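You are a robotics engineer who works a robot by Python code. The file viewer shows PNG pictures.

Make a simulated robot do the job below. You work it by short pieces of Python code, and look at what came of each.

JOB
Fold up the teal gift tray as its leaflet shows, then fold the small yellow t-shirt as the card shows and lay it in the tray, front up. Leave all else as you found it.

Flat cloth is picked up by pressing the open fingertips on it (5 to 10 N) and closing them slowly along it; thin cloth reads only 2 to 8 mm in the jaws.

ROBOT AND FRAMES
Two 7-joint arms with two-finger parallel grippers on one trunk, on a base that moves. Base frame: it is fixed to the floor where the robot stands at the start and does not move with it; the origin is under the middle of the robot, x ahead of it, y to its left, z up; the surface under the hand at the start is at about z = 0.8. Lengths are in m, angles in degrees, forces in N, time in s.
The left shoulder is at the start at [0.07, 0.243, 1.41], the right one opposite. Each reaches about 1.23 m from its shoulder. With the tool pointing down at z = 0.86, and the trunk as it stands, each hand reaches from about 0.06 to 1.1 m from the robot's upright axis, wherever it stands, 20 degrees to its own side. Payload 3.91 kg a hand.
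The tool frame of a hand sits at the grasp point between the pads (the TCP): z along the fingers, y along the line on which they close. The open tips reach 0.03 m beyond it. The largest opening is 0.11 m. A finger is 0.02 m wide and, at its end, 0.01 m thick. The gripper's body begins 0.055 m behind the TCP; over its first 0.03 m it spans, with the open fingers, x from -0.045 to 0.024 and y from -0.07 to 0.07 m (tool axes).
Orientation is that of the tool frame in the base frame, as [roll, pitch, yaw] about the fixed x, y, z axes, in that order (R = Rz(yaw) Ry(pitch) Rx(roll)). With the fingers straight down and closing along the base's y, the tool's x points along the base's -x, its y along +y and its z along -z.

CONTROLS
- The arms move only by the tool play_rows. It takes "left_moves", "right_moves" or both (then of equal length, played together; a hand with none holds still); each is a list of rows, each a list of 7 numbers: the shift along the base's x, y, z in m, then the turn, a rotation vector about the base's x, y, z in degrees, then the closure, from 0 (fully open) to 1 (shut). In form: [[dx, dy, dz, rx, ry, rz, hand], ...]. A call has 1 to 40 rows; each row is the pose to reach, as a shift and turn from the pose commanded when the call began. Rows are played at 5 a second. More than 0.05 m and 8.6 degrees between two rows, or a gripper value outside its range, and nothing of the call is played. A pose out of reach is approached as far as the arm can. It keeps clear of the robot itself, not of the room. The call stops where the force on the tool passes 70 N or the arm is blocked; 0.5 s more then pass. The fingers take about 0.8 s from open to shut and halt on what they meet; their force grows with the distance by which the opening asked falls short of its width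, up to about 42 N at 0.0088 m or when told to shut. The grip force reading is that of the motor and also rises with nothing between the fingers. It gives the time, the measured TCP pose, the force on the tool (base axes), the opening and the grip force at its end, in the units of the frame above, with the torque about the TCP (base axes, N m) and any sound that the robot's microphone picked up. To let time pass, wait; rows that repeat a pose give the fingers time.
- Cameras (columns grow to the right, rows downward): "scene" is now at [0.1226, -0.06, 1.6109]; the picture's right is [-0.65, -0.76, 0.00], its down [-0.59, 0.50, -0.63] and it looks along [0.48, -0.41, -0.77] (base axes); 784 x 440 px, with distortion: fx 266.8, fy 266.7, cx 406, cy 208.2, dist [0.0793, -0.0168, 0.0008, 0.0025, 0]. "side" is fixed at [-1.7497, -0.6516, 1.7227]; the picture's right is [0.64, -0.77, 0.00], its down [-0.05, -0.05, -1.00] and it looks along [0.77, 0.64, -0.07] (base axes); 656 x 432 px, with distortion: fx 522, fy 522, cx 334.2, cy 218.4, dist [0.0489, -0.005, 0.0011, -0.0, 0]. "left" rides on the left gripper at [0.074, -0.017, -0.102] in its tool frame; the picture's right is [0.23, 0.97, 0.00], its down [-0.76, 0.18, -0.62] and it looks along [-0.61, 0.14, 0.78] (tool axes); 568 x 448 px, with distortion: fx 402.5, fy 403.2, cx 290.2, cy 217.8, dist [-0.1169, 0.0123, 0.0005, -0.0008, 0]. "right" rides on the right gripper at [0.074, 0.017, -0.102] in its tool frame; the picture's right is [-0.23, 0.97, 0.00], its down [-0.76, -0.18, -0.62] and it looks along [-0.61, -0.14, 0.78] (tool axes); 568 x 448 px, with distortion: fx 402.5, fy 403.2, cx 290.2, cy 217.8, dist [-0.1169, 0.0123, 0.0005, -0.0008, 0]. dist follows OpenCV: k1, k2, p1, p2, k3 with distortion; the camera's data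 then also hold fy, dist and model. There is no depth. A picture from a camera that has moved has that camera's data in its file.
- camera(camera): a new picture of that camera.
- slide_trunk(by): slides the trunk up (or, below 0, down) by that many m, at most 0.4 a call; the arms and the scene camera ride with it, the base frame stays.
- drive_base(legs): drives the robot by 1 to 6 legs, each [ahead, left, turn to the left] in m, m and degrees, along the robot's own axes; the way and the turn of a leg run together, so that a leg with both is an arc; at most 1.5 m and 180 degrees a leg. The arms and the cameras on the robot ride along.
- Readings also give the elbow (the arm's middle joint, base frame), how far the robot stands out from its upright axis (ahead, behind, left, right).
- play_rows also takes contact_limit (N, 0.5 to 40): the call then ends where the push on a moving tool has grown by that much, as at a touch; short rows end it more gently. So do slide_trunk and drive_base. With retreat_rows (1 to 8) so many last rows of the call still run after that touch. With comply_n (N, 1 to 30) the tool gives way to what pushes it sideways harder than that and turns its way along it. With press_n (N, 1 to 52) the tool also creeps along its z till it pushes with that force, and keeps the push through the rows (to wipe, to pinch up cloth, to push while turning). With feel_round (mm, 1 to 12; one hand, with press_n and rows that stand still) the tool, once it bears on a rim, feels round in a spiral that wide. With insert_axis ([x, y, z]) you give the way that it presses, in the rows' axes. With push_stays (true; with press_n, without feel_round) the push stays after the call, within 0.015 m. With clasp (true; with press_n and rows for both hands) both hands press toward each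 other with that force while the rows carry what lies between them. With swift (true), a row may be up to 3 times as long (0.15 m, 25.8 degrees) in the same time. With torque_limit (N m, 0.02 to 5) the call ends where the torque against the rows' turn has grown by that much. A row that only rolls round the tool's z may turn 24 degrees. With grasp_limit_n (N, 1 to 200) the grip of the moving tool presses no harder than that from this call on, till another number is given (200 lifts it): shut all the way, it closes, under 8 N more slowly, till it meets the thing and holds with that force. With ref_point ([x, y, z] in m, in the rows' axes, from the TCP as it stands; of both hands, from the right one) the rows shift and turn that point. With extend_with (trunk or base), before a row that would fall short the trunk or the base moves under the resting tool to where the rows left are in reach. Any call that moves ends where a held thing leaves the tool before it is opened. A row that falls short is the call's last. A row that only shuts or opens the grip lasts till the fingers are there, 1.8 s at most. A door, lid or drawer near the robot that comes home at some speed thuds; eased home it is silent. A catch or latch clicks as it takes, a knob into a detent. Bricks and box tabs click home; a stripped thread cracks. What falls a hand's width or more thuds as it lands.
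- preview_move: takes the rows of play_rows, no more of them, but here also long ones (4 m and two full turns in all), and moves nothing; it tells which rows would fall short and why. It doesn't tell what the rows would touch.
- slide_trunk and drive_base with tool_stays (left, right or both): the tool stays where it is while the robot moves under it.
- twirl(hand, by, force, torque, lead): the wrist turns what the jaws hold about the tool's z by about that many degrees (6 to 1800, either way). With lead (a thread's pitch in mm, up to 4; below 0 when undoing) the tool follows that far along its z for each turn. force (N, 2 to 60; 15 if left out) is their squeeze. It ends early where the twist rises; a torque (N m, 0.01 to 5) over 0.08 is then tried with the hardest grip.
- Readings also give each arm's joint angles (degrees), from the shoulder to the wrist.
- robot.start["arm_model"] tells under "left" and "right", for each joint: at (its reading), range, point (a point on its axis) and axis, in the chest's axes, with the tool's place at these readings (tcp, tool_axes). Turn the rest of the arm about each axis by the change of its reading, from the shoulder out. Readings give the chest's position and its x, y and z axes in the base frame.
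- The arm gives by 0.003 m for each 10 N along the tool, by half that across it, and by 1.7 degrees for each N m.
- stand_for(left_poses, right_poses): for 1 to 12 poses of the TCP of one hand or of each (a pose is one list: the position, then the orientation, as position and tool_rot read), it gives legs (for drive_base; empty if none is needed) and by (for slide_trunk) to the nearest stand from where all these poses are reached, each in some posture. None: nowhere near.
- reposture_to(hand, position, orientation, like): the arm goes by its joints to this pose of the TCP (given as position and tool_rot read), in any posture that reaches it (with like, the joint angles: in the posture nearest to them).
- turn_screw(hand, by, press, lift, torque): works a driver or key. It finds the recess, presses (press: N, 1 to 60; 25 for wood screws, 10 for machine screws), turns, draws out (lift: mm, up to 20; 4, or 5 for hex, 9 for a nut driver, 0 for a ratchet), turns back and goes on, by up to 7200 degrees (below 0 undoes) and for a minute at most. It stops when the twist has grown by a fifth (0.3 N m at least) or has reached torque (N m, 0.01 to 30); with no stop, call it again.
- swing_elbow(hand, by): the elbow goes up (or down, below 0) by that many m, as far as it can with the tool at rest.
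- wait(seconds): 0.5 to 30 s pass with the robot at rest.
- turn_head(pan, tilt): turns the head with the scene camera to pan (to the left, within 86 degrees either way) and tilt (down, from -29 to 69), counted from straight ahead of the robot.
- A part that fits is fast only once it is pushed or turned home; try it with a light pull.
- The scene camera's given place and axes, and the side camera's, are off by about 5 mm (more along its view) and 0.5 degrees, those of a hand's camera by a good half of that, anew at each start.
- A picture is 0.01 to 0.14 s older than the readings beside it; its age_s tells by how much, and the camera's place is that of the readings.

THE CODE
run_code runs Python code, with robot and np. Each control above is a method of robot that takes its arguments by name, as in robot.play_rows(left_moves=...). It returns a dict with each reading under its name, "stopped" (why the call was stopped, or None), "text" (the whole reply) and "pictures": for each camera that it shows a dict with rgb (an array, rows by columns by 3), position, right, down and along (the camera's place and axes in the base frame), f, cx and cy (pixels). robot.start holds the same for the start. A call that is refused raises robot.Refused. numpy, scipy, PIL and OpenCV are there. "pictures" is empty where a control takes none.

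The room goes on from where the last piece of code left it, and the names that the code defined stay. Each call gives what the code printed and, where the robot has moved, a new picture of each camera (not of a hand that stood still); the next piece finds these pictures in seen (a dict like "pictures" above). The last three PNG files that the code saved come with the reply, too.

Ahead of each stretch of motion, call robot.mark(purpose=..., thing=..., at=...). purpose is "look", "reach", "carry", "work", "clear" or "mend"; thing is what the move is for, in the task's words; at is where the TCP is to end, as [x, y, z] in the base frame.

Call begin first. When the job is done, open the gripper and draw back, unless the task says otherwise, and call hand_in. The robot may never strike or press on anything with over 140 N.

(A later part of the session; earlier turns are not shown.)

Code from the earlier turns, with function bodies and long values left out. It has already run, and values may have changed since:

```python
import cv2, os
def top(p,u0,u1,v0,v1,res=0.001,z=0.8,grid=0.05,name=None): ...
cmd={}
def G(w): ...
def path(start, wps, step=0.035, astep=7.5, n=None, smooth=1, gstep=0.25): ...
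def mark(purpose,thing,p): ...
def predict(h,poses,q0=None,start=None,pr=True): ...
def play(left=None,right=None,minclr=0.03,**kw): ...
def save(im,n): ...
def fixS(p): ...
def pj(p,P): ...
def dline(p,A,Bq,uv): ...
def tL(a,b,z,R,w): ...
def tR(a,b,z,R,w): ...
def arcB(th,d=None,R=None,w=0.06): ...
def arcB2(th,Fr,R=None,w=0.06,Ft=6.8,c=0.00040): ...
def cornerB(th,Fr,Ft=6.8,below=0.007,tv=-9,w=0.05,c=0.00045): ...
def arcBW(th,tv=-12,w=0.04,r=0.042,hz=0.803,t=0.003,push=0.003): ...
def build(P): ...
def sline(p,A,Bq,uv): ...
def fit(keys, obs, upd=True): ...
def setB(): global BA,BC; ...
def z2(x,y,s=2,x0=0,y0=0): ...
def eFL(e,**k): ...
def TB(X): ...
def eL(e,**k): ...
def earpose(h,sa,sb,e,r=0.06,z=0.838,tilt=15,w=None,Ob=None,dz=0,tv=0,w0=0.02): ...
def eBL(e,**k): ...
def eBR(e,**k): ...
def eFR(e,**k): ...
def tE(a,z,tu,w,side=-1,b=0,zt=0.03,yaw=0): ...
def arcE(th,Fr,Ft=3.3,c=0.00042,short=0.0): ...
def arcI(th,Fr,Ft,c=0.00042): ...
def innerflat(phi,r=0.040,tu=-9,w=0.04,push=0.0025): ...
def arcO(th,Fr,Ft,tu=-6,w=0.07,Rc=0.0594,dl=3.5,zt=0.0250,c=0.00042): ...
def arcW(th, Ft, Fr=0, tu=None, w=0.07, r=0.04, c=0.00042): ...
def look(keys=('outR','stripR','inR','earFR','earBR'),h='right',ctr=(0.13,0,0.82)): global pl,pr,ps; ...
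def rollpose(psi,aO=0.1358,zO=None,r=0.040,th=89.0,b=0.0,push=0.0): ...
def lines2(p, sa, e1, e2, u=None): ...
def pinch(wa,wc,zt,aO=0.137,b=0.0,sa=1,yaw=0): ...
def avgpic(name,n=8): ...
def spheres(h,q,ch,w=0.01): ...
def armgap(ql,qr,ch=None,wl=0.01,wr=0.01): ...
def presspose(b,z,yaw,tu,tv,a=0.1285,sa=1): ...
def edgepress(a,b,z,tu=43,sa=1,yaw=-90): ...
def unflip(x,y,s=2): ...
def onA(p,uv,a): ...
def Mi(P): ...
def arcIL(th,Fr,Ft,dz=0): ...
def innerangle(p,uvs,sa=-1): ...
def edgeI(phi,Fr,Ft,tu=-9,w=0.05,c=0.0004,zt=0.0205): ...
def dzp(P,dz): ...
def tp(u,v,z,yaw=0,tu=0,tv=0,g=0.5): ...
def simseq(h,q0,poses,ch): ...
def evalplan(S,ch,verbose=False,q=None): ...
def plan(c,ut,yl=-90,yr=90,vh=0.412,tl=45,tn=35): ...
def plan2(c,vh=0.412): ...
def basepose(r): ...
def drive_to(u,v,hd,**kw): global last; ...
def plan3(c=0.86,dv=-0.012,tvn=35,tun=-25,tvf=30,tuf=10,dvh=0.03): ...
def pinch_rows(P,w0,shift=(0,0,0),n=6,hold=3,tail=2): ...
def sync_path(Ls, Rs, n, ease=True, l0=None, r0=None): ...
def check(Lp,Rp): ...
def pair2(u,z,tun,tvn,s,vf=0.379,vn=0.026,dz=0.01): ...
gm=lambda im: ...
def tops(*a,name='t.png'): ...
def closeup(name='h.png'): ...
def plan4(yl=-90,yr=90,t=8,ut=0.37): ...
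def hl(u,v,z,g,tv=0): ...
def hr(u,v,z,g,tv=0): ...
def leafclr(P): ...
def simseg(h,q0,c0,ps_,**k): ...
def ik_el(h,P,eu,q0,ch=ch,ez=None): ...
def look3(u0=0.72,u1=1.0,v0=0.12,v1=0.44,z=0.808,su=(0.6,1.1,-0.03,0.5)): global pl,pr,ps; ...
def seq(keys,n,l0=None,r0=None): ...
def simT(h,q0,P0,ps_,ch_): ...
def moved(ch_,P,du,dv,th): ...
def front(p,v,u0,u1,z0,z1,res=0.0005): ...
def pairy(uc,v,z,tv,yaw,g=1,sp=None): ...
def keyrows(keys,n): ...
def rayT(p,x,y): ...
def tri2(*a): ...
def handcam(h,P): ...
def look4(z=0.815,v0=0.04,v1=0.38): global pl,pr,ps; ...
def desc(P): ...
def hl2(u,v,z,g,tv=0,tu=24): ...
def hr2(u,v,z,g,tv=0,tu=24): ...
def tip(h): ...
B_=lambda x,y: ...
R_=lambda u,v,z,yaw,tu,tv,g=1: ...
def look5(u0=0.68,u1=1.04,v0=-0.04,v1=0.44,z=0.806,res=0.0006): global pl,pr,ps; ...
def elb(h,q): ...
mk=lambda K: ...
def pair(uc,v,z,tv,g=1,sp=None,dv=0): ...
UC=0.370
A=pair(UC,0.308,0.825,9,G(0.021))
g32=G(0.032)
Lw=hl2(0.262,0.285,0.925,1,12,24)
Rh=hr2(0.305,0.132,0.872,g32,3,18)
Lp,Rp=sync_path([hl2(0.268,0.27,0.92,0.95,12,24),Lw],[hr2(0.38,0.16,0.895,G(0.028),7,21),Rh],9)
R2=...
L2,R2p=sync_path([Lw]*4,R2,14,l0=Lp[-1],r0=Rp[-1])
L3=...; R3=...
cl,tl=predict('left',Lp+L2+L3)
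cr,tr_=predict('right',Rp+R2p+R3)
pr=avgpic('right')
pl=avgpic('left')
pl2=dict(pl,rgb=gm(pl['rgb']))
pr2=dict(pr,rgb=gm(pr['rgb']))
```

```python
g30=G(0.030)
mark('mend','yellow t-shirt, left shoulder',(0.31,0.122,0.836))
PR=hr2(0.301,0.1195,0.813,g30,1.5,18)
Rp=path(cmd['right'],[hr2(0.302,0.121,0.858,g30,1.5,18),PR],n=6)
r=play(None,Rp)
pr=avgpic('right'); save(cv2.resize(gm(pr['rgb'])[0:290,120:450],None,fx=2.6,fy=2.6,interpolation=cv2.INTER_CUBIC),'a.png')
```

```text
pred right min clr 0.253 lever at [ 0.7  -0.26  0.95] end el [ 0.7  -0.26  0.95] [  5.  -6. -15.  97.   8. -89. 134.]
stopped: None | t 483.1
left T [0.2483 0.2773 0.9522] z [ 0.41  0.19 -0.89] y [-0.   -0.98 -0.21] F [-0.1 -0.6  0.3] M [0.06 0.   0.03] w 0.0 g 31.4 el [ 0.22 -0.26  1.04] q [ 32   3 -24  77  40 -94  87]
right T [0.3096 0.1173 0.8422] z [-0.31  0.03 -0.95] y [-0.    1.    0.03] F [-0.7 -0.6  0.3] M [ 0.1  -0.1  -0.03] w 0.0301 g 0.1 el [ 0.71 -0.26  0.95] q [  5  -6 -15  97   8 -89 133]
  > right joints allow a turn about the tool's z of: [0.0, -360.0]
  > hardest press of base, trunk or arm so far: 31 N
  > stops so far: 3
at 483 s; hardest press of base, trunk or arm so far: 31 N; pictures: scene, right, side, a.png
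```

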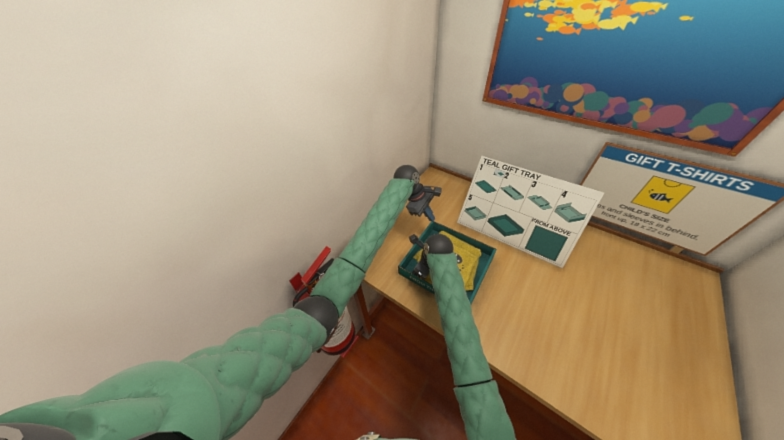

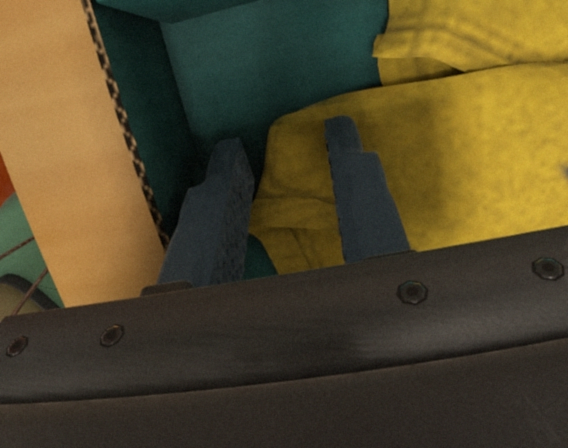

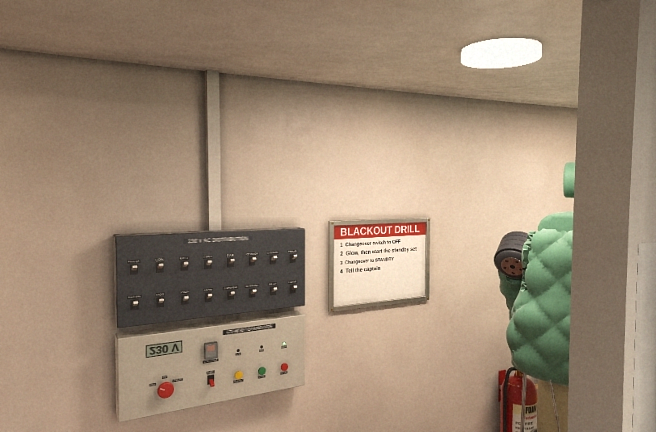

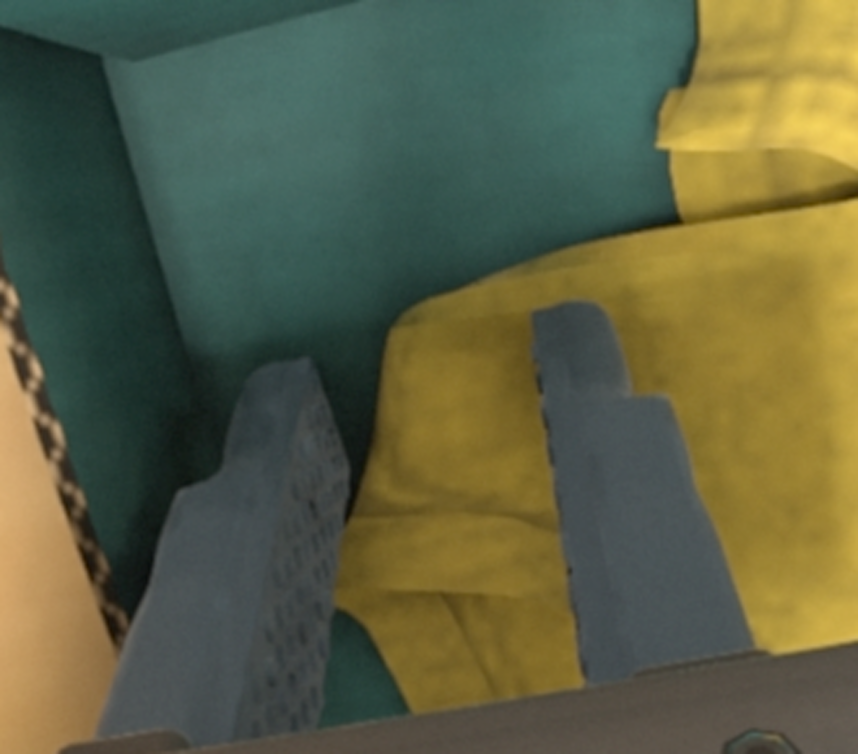

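```python
PR=hr2(0.301,0.123,0.813,g30,3,18)
Rp=pinch_rows(PR,0.030,(0,0.005,0),n=5,hold=4,tail=3)
r=play(None,Rp,press_n=7)
print(tip('right'))
pr=avgpic('right'); save(cv2.resize(gm(pr['rgb'])[0:290,120:450],None,fx=2.6,fy=2.6,interpolation=cv2.INTER_CUBIC),'a.png')
```

```text
pred right min clr 0.252 lever at [ 0.71 -0.26  0.95] end el [ 0.71 -0.25  0.95] [  5.  -5. -15.  97.   7. -88. 133.]
stopped: None | t 486.0
left T [0.2482 0.2771 0.9521] z [ 0.41  0.19 -0.89] y [-0.   -0.98 -0.21] F [-0.2 -0.6  0.2] M [ 0.06 -0.01  0.03] w 0.0 g 31.4 el [ 0.22 -0.26  1.04] q [ 32   3 -24  76  40 -94  87]
right T [0.3069 0.1257 0.8375] z [-0.31  0.05 -0.95] y [-0.    1.    0.05] F [-0.9 -2.6  6.5] M [ 0.11 -0.04 -0.02] w 0.0024 g 41.7 el [ 0.71 -0.25  0.95] q [  6  -6 -15  96   7 -88 133]
  > right joints allow a turn about the tool's z of: [0.0, -360.0]
  > hardest press of base, trunk or arm so far: 31 N
  > stops so far: 3
[0.2975 0.1272 0.809 ]
at 486 s; hardest press of base, trunk or arm so far: 31 N; pictures: scene, right, side, a.png
```

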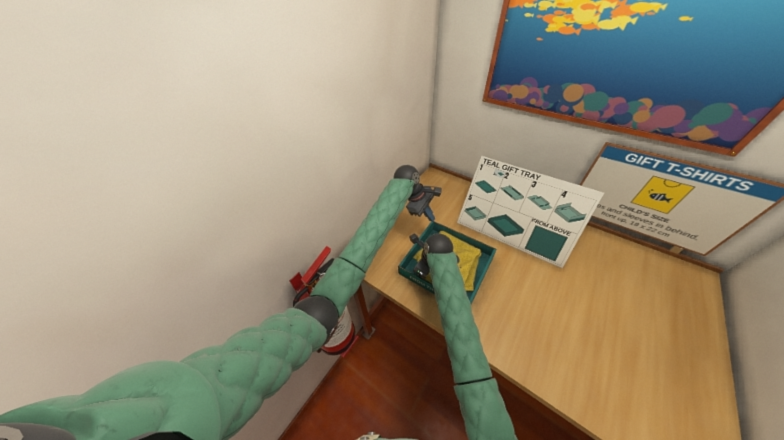

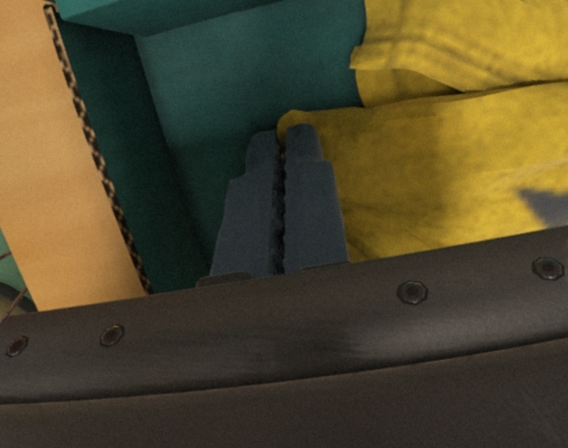

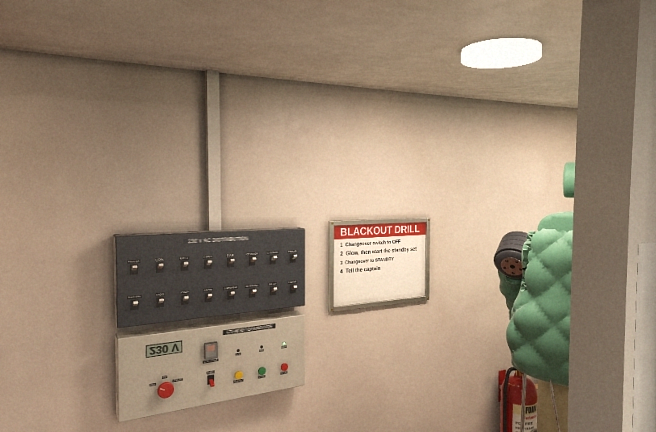

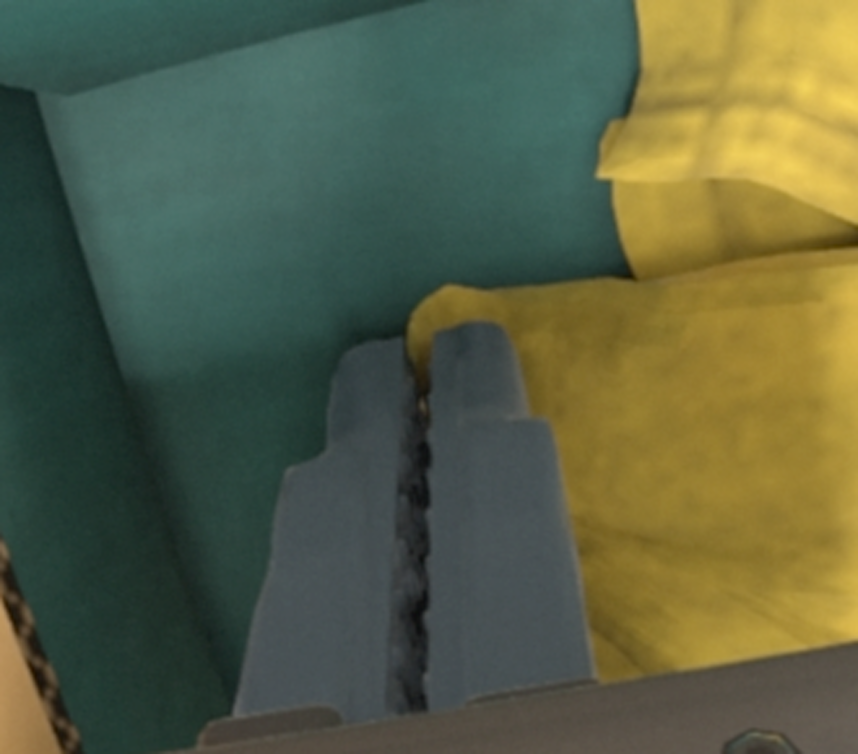

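```python
mark('mend','yellow t-shirt, left shoulder',(0.415,0.21,0.93))
Lp,Rp=sync_path([cmd['left']]*4,[hr2(0.303,0.132,0.835,1,4,19),hr2(0.332,0.157,0.882,1,6,24),hr2(0.372,0.188,0.905,1,8,30),hr2(0.402,0.212,0.905,1,10,34)],12)
trl,trr=check(Lp,Rp)
r=play(None,Rp)
pr=avgpic('right'); pl=avgpic('left'); ps=fixS(avgpic('scene',12))
pl2=dict(pl,rgb=gm(pl['rgb'])); pr2=dict(pr,rgb=gm(pr['rgb']))
tops((pl2,0.22,0.46,0.05,0.35,0.0004,0.81,0.02),(pr2,0.22,0.46,0.05,0.35,0.0004,0.81,0.02))
top(dict(ps,rgb=gm(ps['rgb'])),0.18,0.58,0.0,0.42,0.0005,0.81,0.05,'s.png');
```

```text
pred left min clr 0.064 lever at [ 0.22 -0.26  1.04] end el [ 0.22 -0.26  1.04] [ 32.   3. -24.  76.  40. -94.  87.]
  pred right min clr 0.255 lever at [ 0.7  -0.25  0.95] end el [ 0.78 -0.24  0.95] [  3.   1.  -3. 108.  25. -84. 122.]
gap (0.04, 31, 32) step 0.024 turn 2.6 q6 -94.0 -90.0 q4 76.0 108.0
  pred right min clr 0.255 lever at [ 0.7  -0.25  0.95] end el [ 0.78 -0.24  0.95] [  3.   1.  -3. 108.  25. -84. 122.]
stopped: None | t 488.9
left T [0.2491 0.2777 0.9519] z [ 0.41  0.19 -0.89] y [ 0.   -0.98 -0.21] F [-0.3 -0.6  0. ] M [ 0.07 -0.04  0.04] w 0.0 g 31.2 el [ 0.22 -0.26  1.04] q [ 32   3 -24  76  40 -94  87]
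right T [0.4193 0.208  0.9262] z [-0.56  0.14 -0.82] y [0.   0.99 0.17] F [-0.5 -1.3  0.2] M [ 0.14 -0.07 -0.08] w 0.0022 g 41.9 el [ 0.78 -0.24  0.94] q [  3   1  -3 108  25 -84 122]
  > right joints allow a turn about the tool's z of: [30.0, -360.0]
  > hardest press of base, trunk or arm so far: 31 N
  > stops so far: 3
at 489 s; hardest press of base, trunk or arm so far: 31 N; pictures: scene, right, side, t.png, s.png
```

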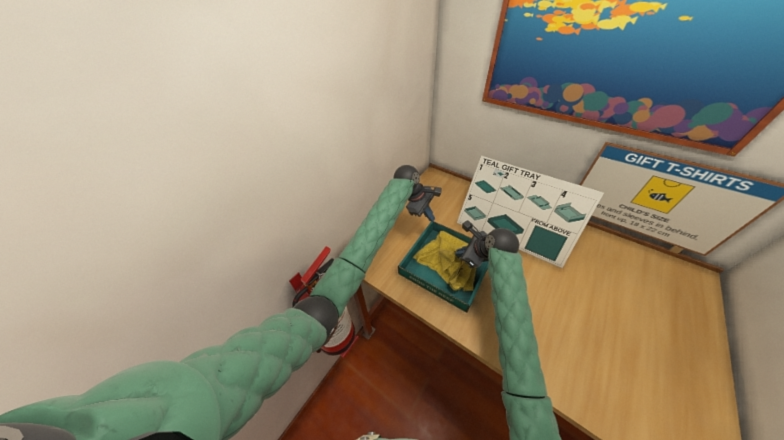

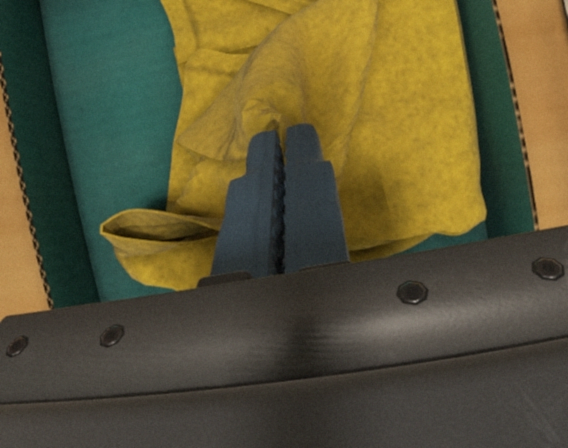

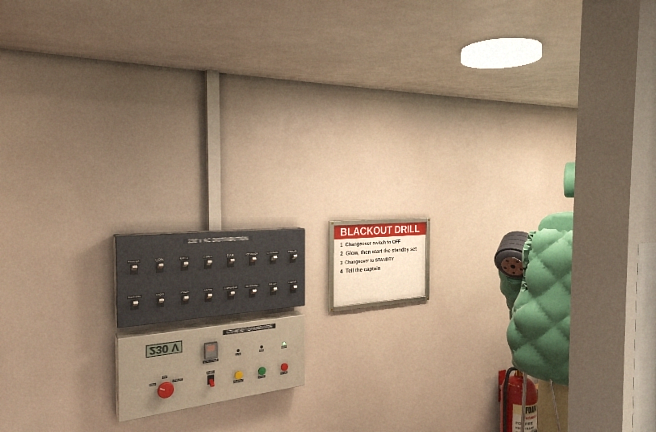

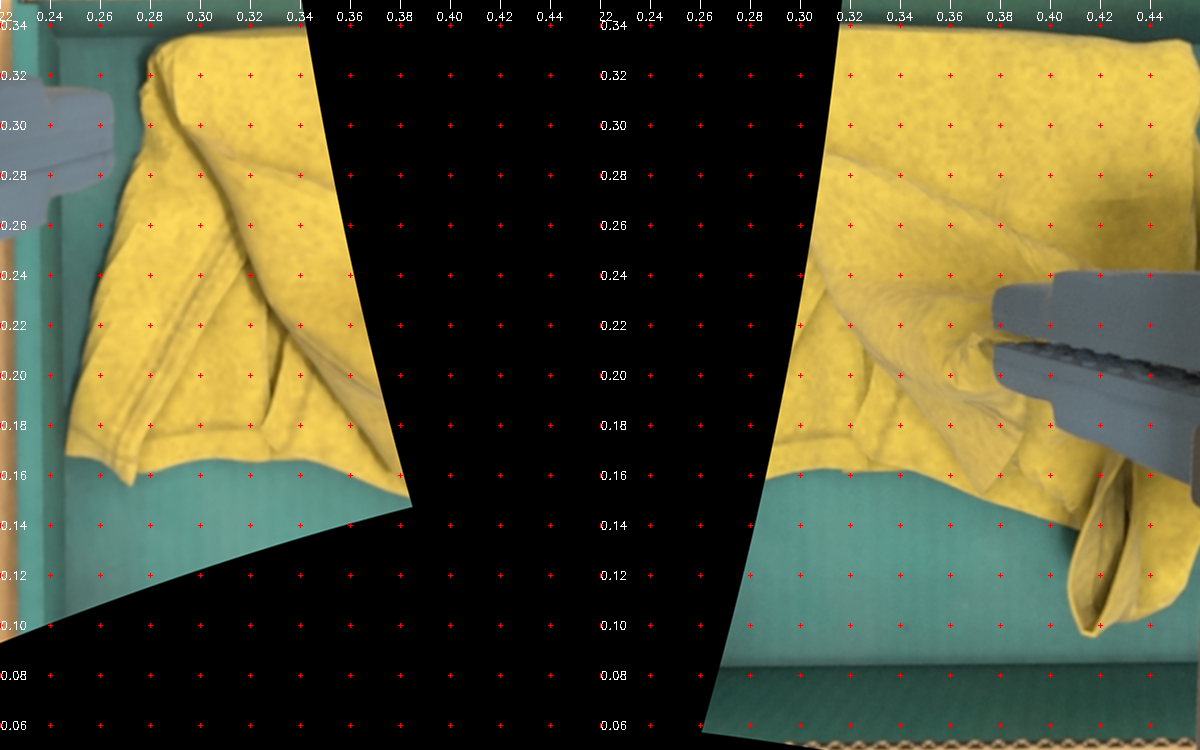

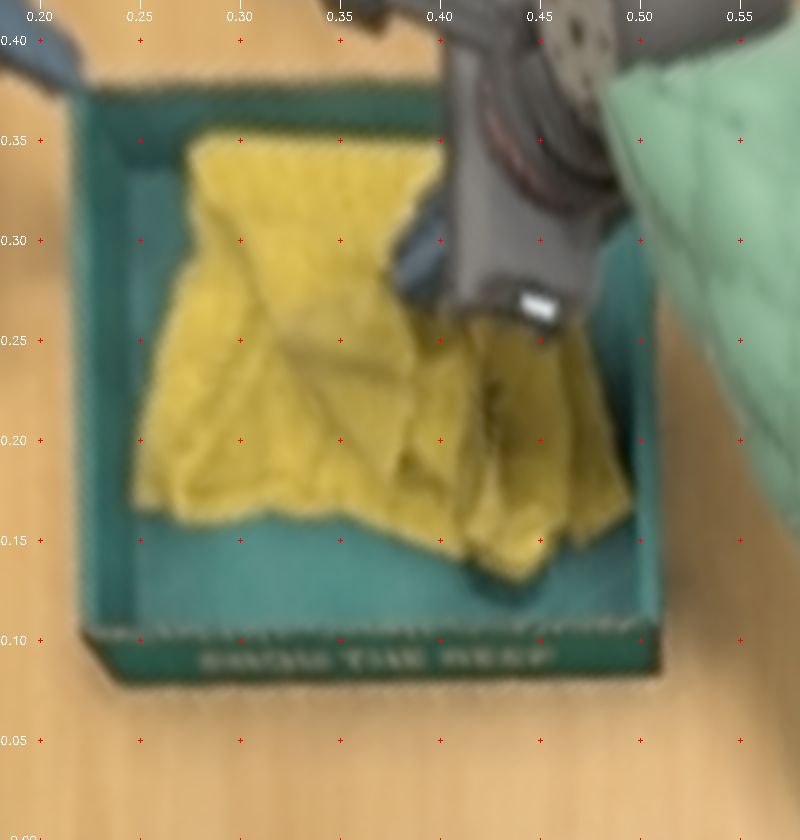

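```python
mark('mend','yellow t-shirt, left hem flap',(0.268,0.178,0.842))
Lp,Rp=sync_path([hl2(0.274,0.20,0.875,1,5,17),hl2(0.275,0.180,0.835,1,2,15),hl2(0.275,0.179,0.814,1,1,15)],[cmd['right']]*3,10)
trl,trr=check(Lp,Rp)
r=play(Lp,None)
pl=avgpic('left'); pr=avgpic('right')
pl2=dict(pl,rgb=gm(pl['rgb'])); pr2=dict(pr,rgb=gm(pr['rgb']))
tops((pl2,0.22,0.46,0.05,0.35,0.0004,0.81,0.02),(pr2,0.22,0.46,0.05,0.35,0.0004,0.81,0.02))
```

```text
pred left min clr 0.063 lever at [ 0.22 -0.34  1.  ] end el [ 0.22 -0.34  1.  ] [ 23.   7. -30.  81.  32. -96.  92.]
  pred right min clr 0.310 wallR at [ 0.78 -0.24  0.95] end el [ 0.78 -0.24  0.95] [  3.   1.  -3. 108.  25. -84. 122.]
gap (0.057, 32, 32) step 0.023 turn 2.5 q6 -98.0 -84.0 q4 78.0 108.0
  pred left min clr 0.063 lever at [ 0.22 -0.34  1.  ] end el [ 0.22 -0.34  1.  ] [ 23.   7. -30.  81.  32. -96.  92.]
stopped: None | t 492.1
left T [0.2664 0.1777 0.8425] z [ 0.26  0.02 -0.97] y [ 0.   -1.   -0.02] F [-0.2 -0.6  0.1] M [ 0.06 -0.04  0.02] w 0.0 g 31.4 el [ 0.22 -0.33  1.  ] q [ 23   7 -30  80  32 -96  92]
right T [0.419  0.2078 0.9262] z [-0.56  0.14 -0.82] y [0.   0.99 0.17] F [-0.5 -1.3  0.3] M [ 0.13 -0.08 -0.08] w 0.0022 g 41.6 el [ 0.78 -0.24  0.94] q [  3   1  -3 108  25 -84 122]
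  > left joints allow a turn about the tool's z of: [280.0, -90.0]
  > hardest press of base, trunk or arm so far: 31 N
  > stops so far: 3
at 492 s; hardest press of base, trunk or arm so far: 31 N; pictures: scene, left, side, t.png
```

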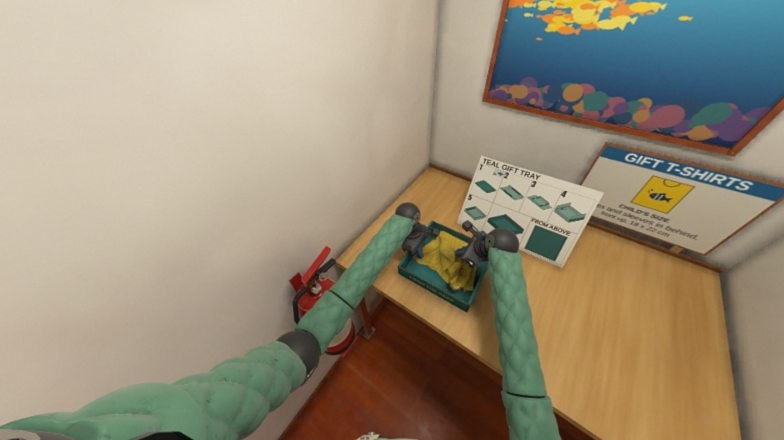

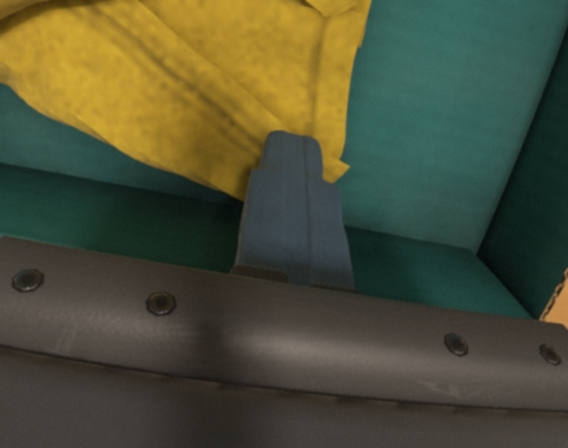

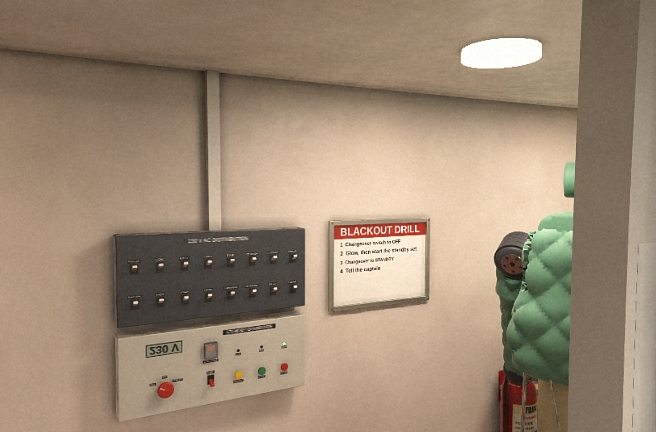

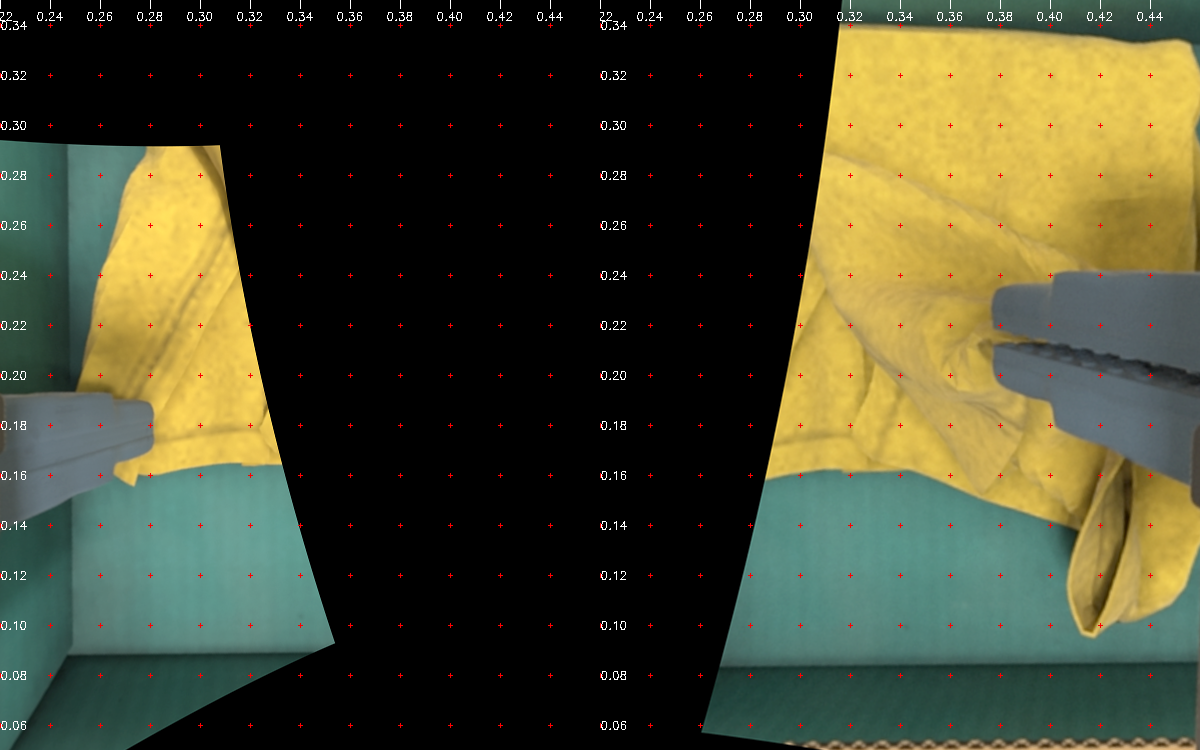

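```python
mark('mend','yellow t-shirt, left hem flap',(0.325,0.185,0.838))
P0=cmd['left']
Lp=[P0]*4+[(P0[0]+np.array([0.006*i,0.0003*i,0]),P0[1],1) for i in range(1,6)]
r=play(Lp,None,press_n=3)
print(tip('left'))
pl=avgpic('left'); pr=avgpic('right'); ps=fixS(avgpic('scene',12))
pl2=dict(pl,rgb=gm(pl['rgb'])); pr2=dict(pr,rgb=gm(pr['rgb']))
tops((pl2,0.22,0.46,0.05,0.35,0.0004,0.81,0.02),(pr2,0.22,0.46,0.05,0.35,0.0004,0.81,0.02))
top(dict(ps,rgb=gm(ps['rgb'])),0.18,0.58,0.0,0.42,0.0005,0.81,0.05,'s.png');
```

```text
pred left min clr 0.064 lever at [ 0.22 -0.33  1.  ] end el [ 0.24 -0.33  1.  ] [ 23.   5. -32.  81.  31. -96.  94.]
stopped: None | t 494.4
left T [0.2978 0.1793 0.8382] z [ 0.26  0.02 -0.97] y [ 0.   -1.   -0.02] F [-0.5 -0.4  0.6] M [ 0.06 -0.02  0.01] w 0.0 g 31.1 el [ 0.24 -0.33  1.  ] q [ 23   5 -32  81  30 -95  94]
right T [0.4193 0.208  0.9262] z [-0.56  0.14 -0.82] y [0.   0.99 0.17] F [-0.4 -1.2  0.2] M [ 0.13 -0.06 -0.07] w 0.0022 g 41.7 el [ 0.78 -0.24  0.94] q [  3   1  -3 108  25 -84 122]
  > left joints allow a turn about the tool's z of: [290.0, -70.0]
  > hardest press of base, trunk or arm so far: 31 N
  > stops so far: 3
[0.3055 0.1799 0.8092]
at 494 s; hardest press of base, trunk or arm so far: 31 N; pictures: scene, left, side, t.png, s.png
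```

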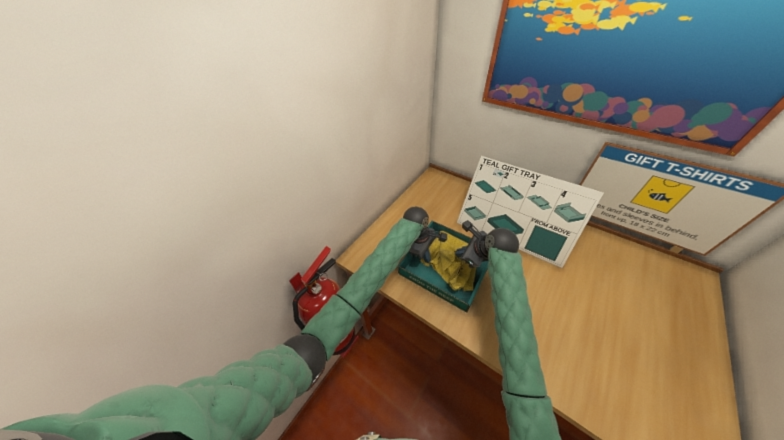

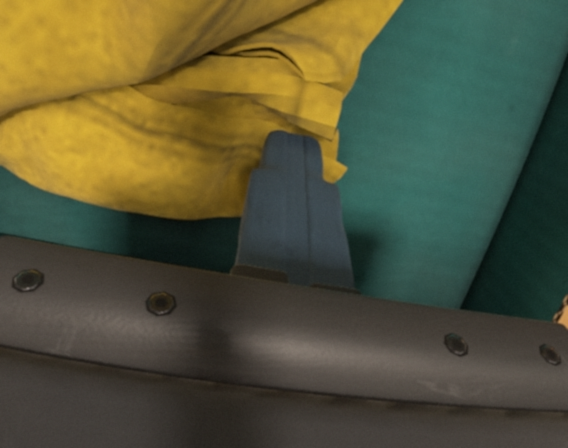

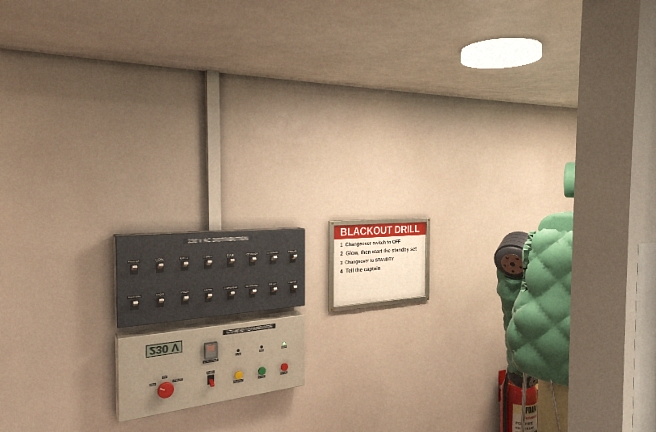

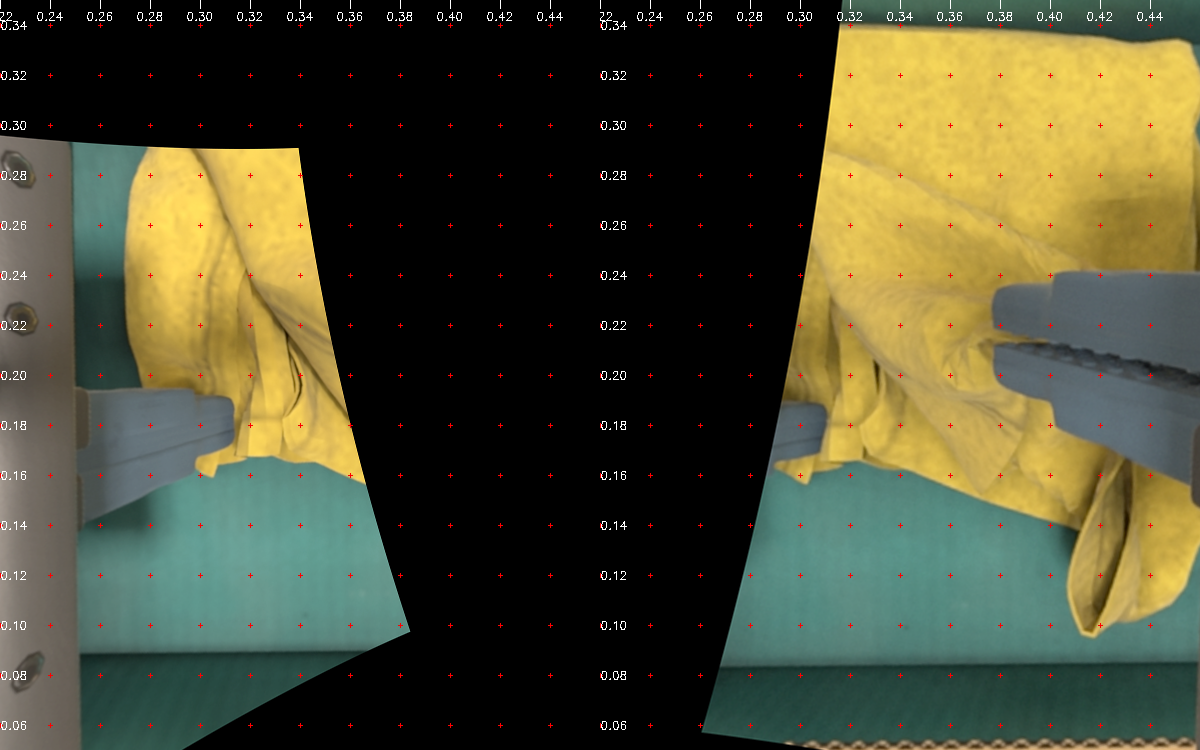

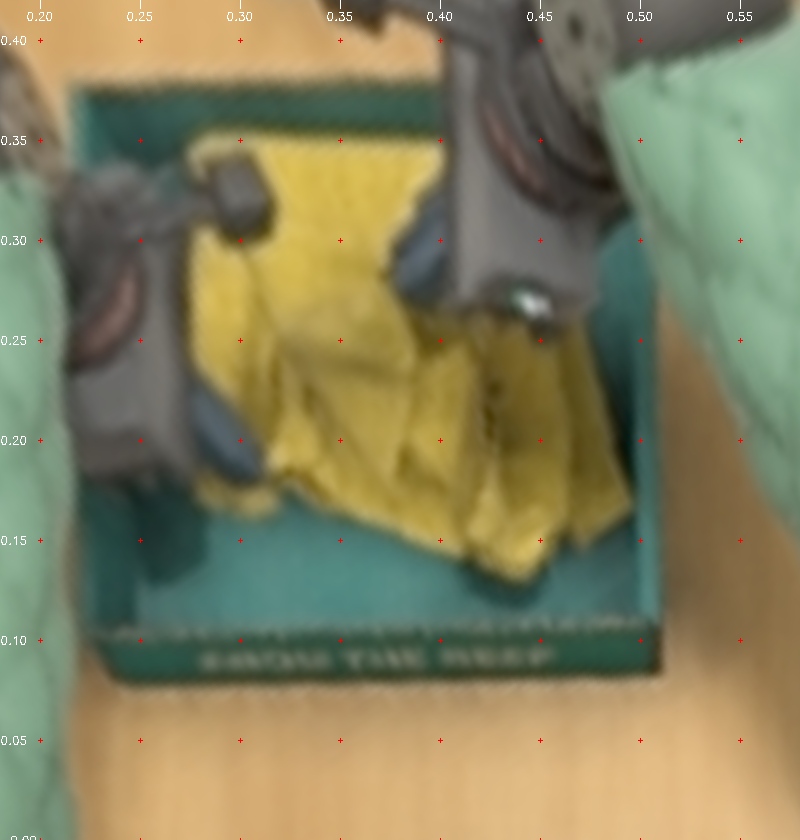

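```python
P0=cmd['left']
Lp=[(P0[0]+np.array([0.0045*i,0.001*i,0]),P0[1],1) for i in range(1,5)]
r=play(Lp,None,quiet=True)
t=tip('left'); print(t)
Lp=path(cmd['left'],[hl2(t[0]-0.002,t[1],0.845,1,1,16)],n=4)
r=play(Lp,None)
pl=avgpic('left'); pr=avgpic('right'); ps=fixS(avgpic('scene',12))
pl2=dict(pl,rgb=gm(pl['rgb'])); pr2=dict(pr,rgb=gm(pr['rgb']))
tops((pl2,0.22,0.46,0.05,0.35,0.0004,0.81,0.02),(pr2,0.22,0.46,0.05,0.35,0.0004,0.81,0.02))
top(dict(ps,rgb=gm(ps['rgb'])),0.18,0.58,0.0,0.42,0.0005,0.81,0.05,'s.png');
```

```text
[0.3235 0.1839 0.8092]
  pred left min clr 0.094 lever at [ 0.24 -0.32  1.  ] end el [ 0.24 -0.32  1.  ] [ 23.   4. -31.  84.  31. -99.  96.]
stopped: None | t 496.9
left T [0.3132 0.1835 0.8732] z [ 0.28  0.01 -0.96] y [ 0.   -1.   -0.01] F [-0.1 -0.7  0.2] M [ 0.08 -0.02  0.03] w 0.0 g 31.7 el [ 0.25 -0.32  1.  ] q [ 23   4 -31  84  31 -99  96]
right T [0.4193 0.208  0.926 ] z [-0.56  0.14 -0.82] y [0.   0.99 0.17] F [-0.4 -1.2  0.2] M [ 0.13 -0.07 -0.07] w 0.0022 g 42.1 el [ 0.78 -0.24  0.94] q [  3   1  -3 108  25 -84 122]
  > left joints allow a turn about the tool's z of: [290.0, -70.0]
  > hardest press of base, trunk or arm so far: 31 N
  > stops so far: 3
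at 497 s; hardest press of base, trunk or arm so far: 31 N; pictures: scene, left, side, t.png, s.png
```

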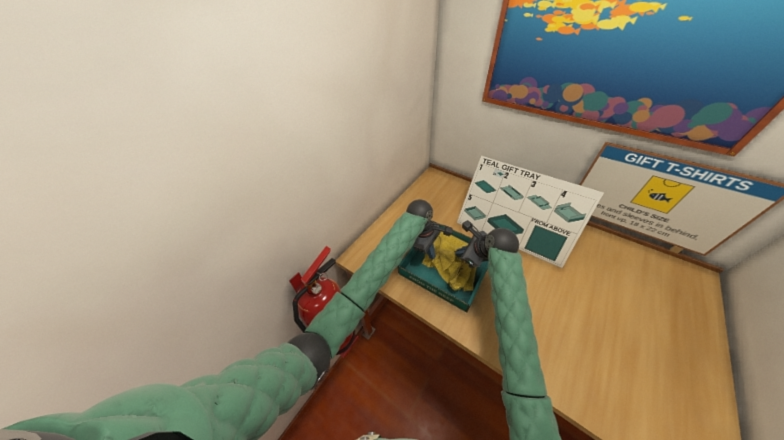

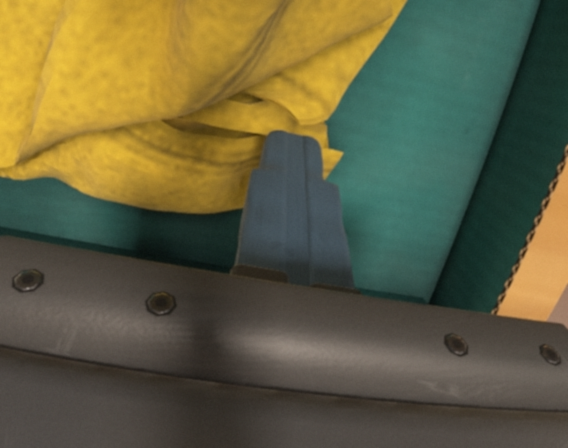

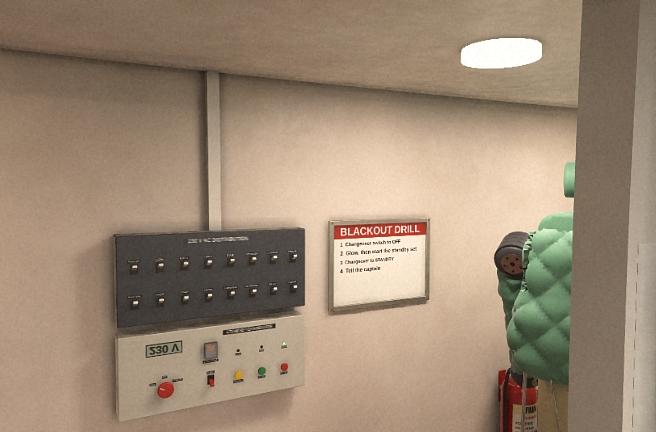

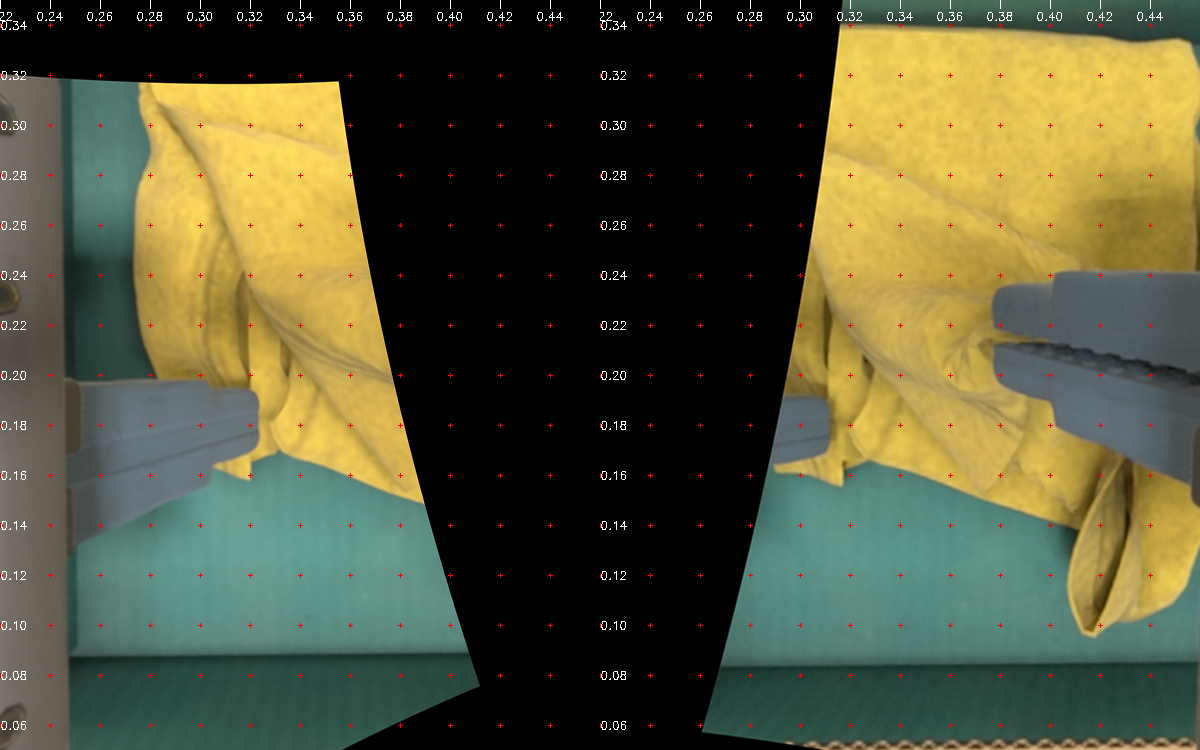

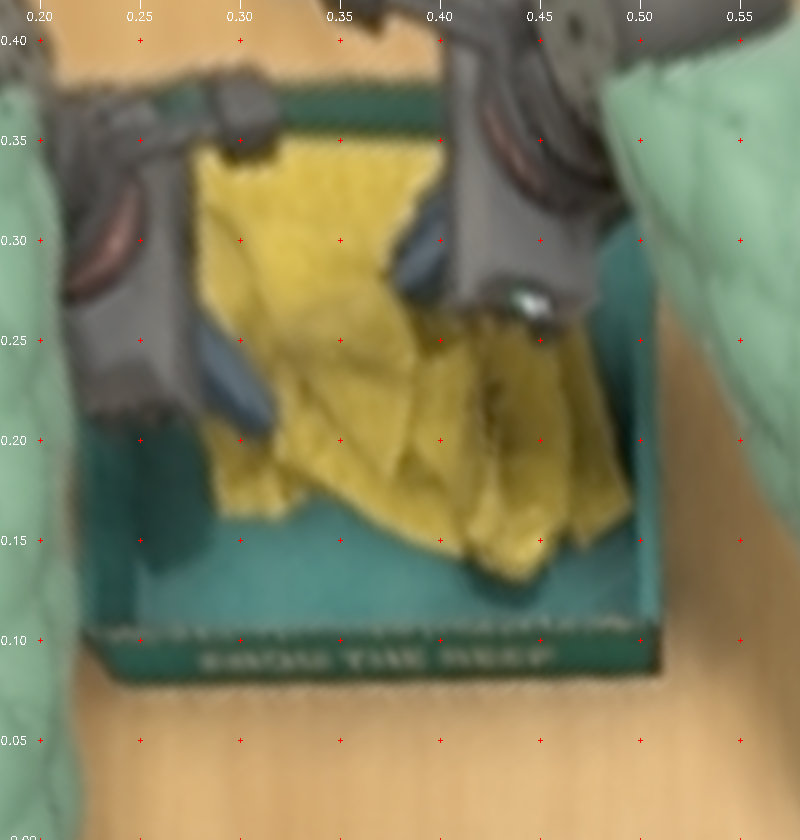

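```python
mark('mend','yellow t-shirt, left shoulder',(0.307,0.127,0.848))
Lp,Rp=sync_path([hl2(0.295,0.215,0.885,1,6,20),hl2(0.268,0.27,0.92,1,11,24),Lw,Lw,Lw],
                [hr2(0.392,0.204,0.907,1,9,33),hr2(0.362,0.180,0.905,1,8,29),hr2(0.325,0.150,0.882,1,6,24),hr2(0.302,0.131,0.845,1,4,20),hr2(0.298,0.127,0.820,1,2,18)],17)
trl,trr=check(Lp,Rp)
r=play(Lp,Rp)
pl=avgpic('left'); pr=avgpic('right'); ps=fixS(avgpic('scene',12))
pl2=dict(pl,rgb=gm(pl['rgb'])); pr2=dict(pr,rgb=gm(pr['rgb']))
tops((pl2,0.22,0.46,0.05,0.35,0.0004,0.812,0.02),(pr2,0.22,0.46,0.05,0.35,0.0004,0.812,0.02))
```

```text
pred left min clr 0.067 lever at [ 0.22 -0.26  1.03] end el [ 0.22 -0.26  1.04] [ 32.   2. -24.  76.  39. -94.  87.]
  pred right min clr 0.255 lever at [ 0.7  -0.25  0.95] end el [ 0.7  -0.25  0.95] [  6.  -6. -15.  96.   7. -89. 133.]
gap (0.025, 32, 32) step 0.024 turn 2.3 q6 -99.0 -90.0 q4 76.0 108.0
  pred left min clr 0.067 lever at [ 0.22 -0.26  1.03] end el [ 0.22 -0.26  1.04] [ 32.   2. -24.  76.  39. -94.  87.]
  pred right min clr 0.255 lever at [ 0.7  -0.25  0.95] end el [ 0.7  -0.25  0.95] [  6.  -6. -15.  96.   7. -89. 133.]
stopped: None | t 501.3
left T [0.2491 0.2792 0.9514] z [ 0.41  0.19 -0.89] y [-0.   -0.98 -0.21] F [-0.2 -0.6  0.5] M [0.06 0.   0.02] w 0.0 g 31.3 el [ 0.22 -0.25  1.04] q [ 32   2 -24  76  40 -94  87]
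right T [0.3072 0.1257 0.846 ] z [-0.31  0.03 -0.95] y [0.   1.   0.03] F [-0.4 -0.7  0.7] M [ 0.14 -0.05 -0.01] w 0.0022 g 42.1 el [ 0.7  -0.25  0.95] q [  6  -6 -15  96   7 -89 133]
  > left joints allow a turn about the tool's z of: [270.0, -90.0]
  > right joints allow a turn about the tool's z of: [0.0, -360.0]
  > hardest press of base, trunk or arm so far: 31 N
  > stops so far: 3
at 502 s; hardest press of base, trunk or arm so far: 31 N; pictures: scene, right, left, side, t.png
```

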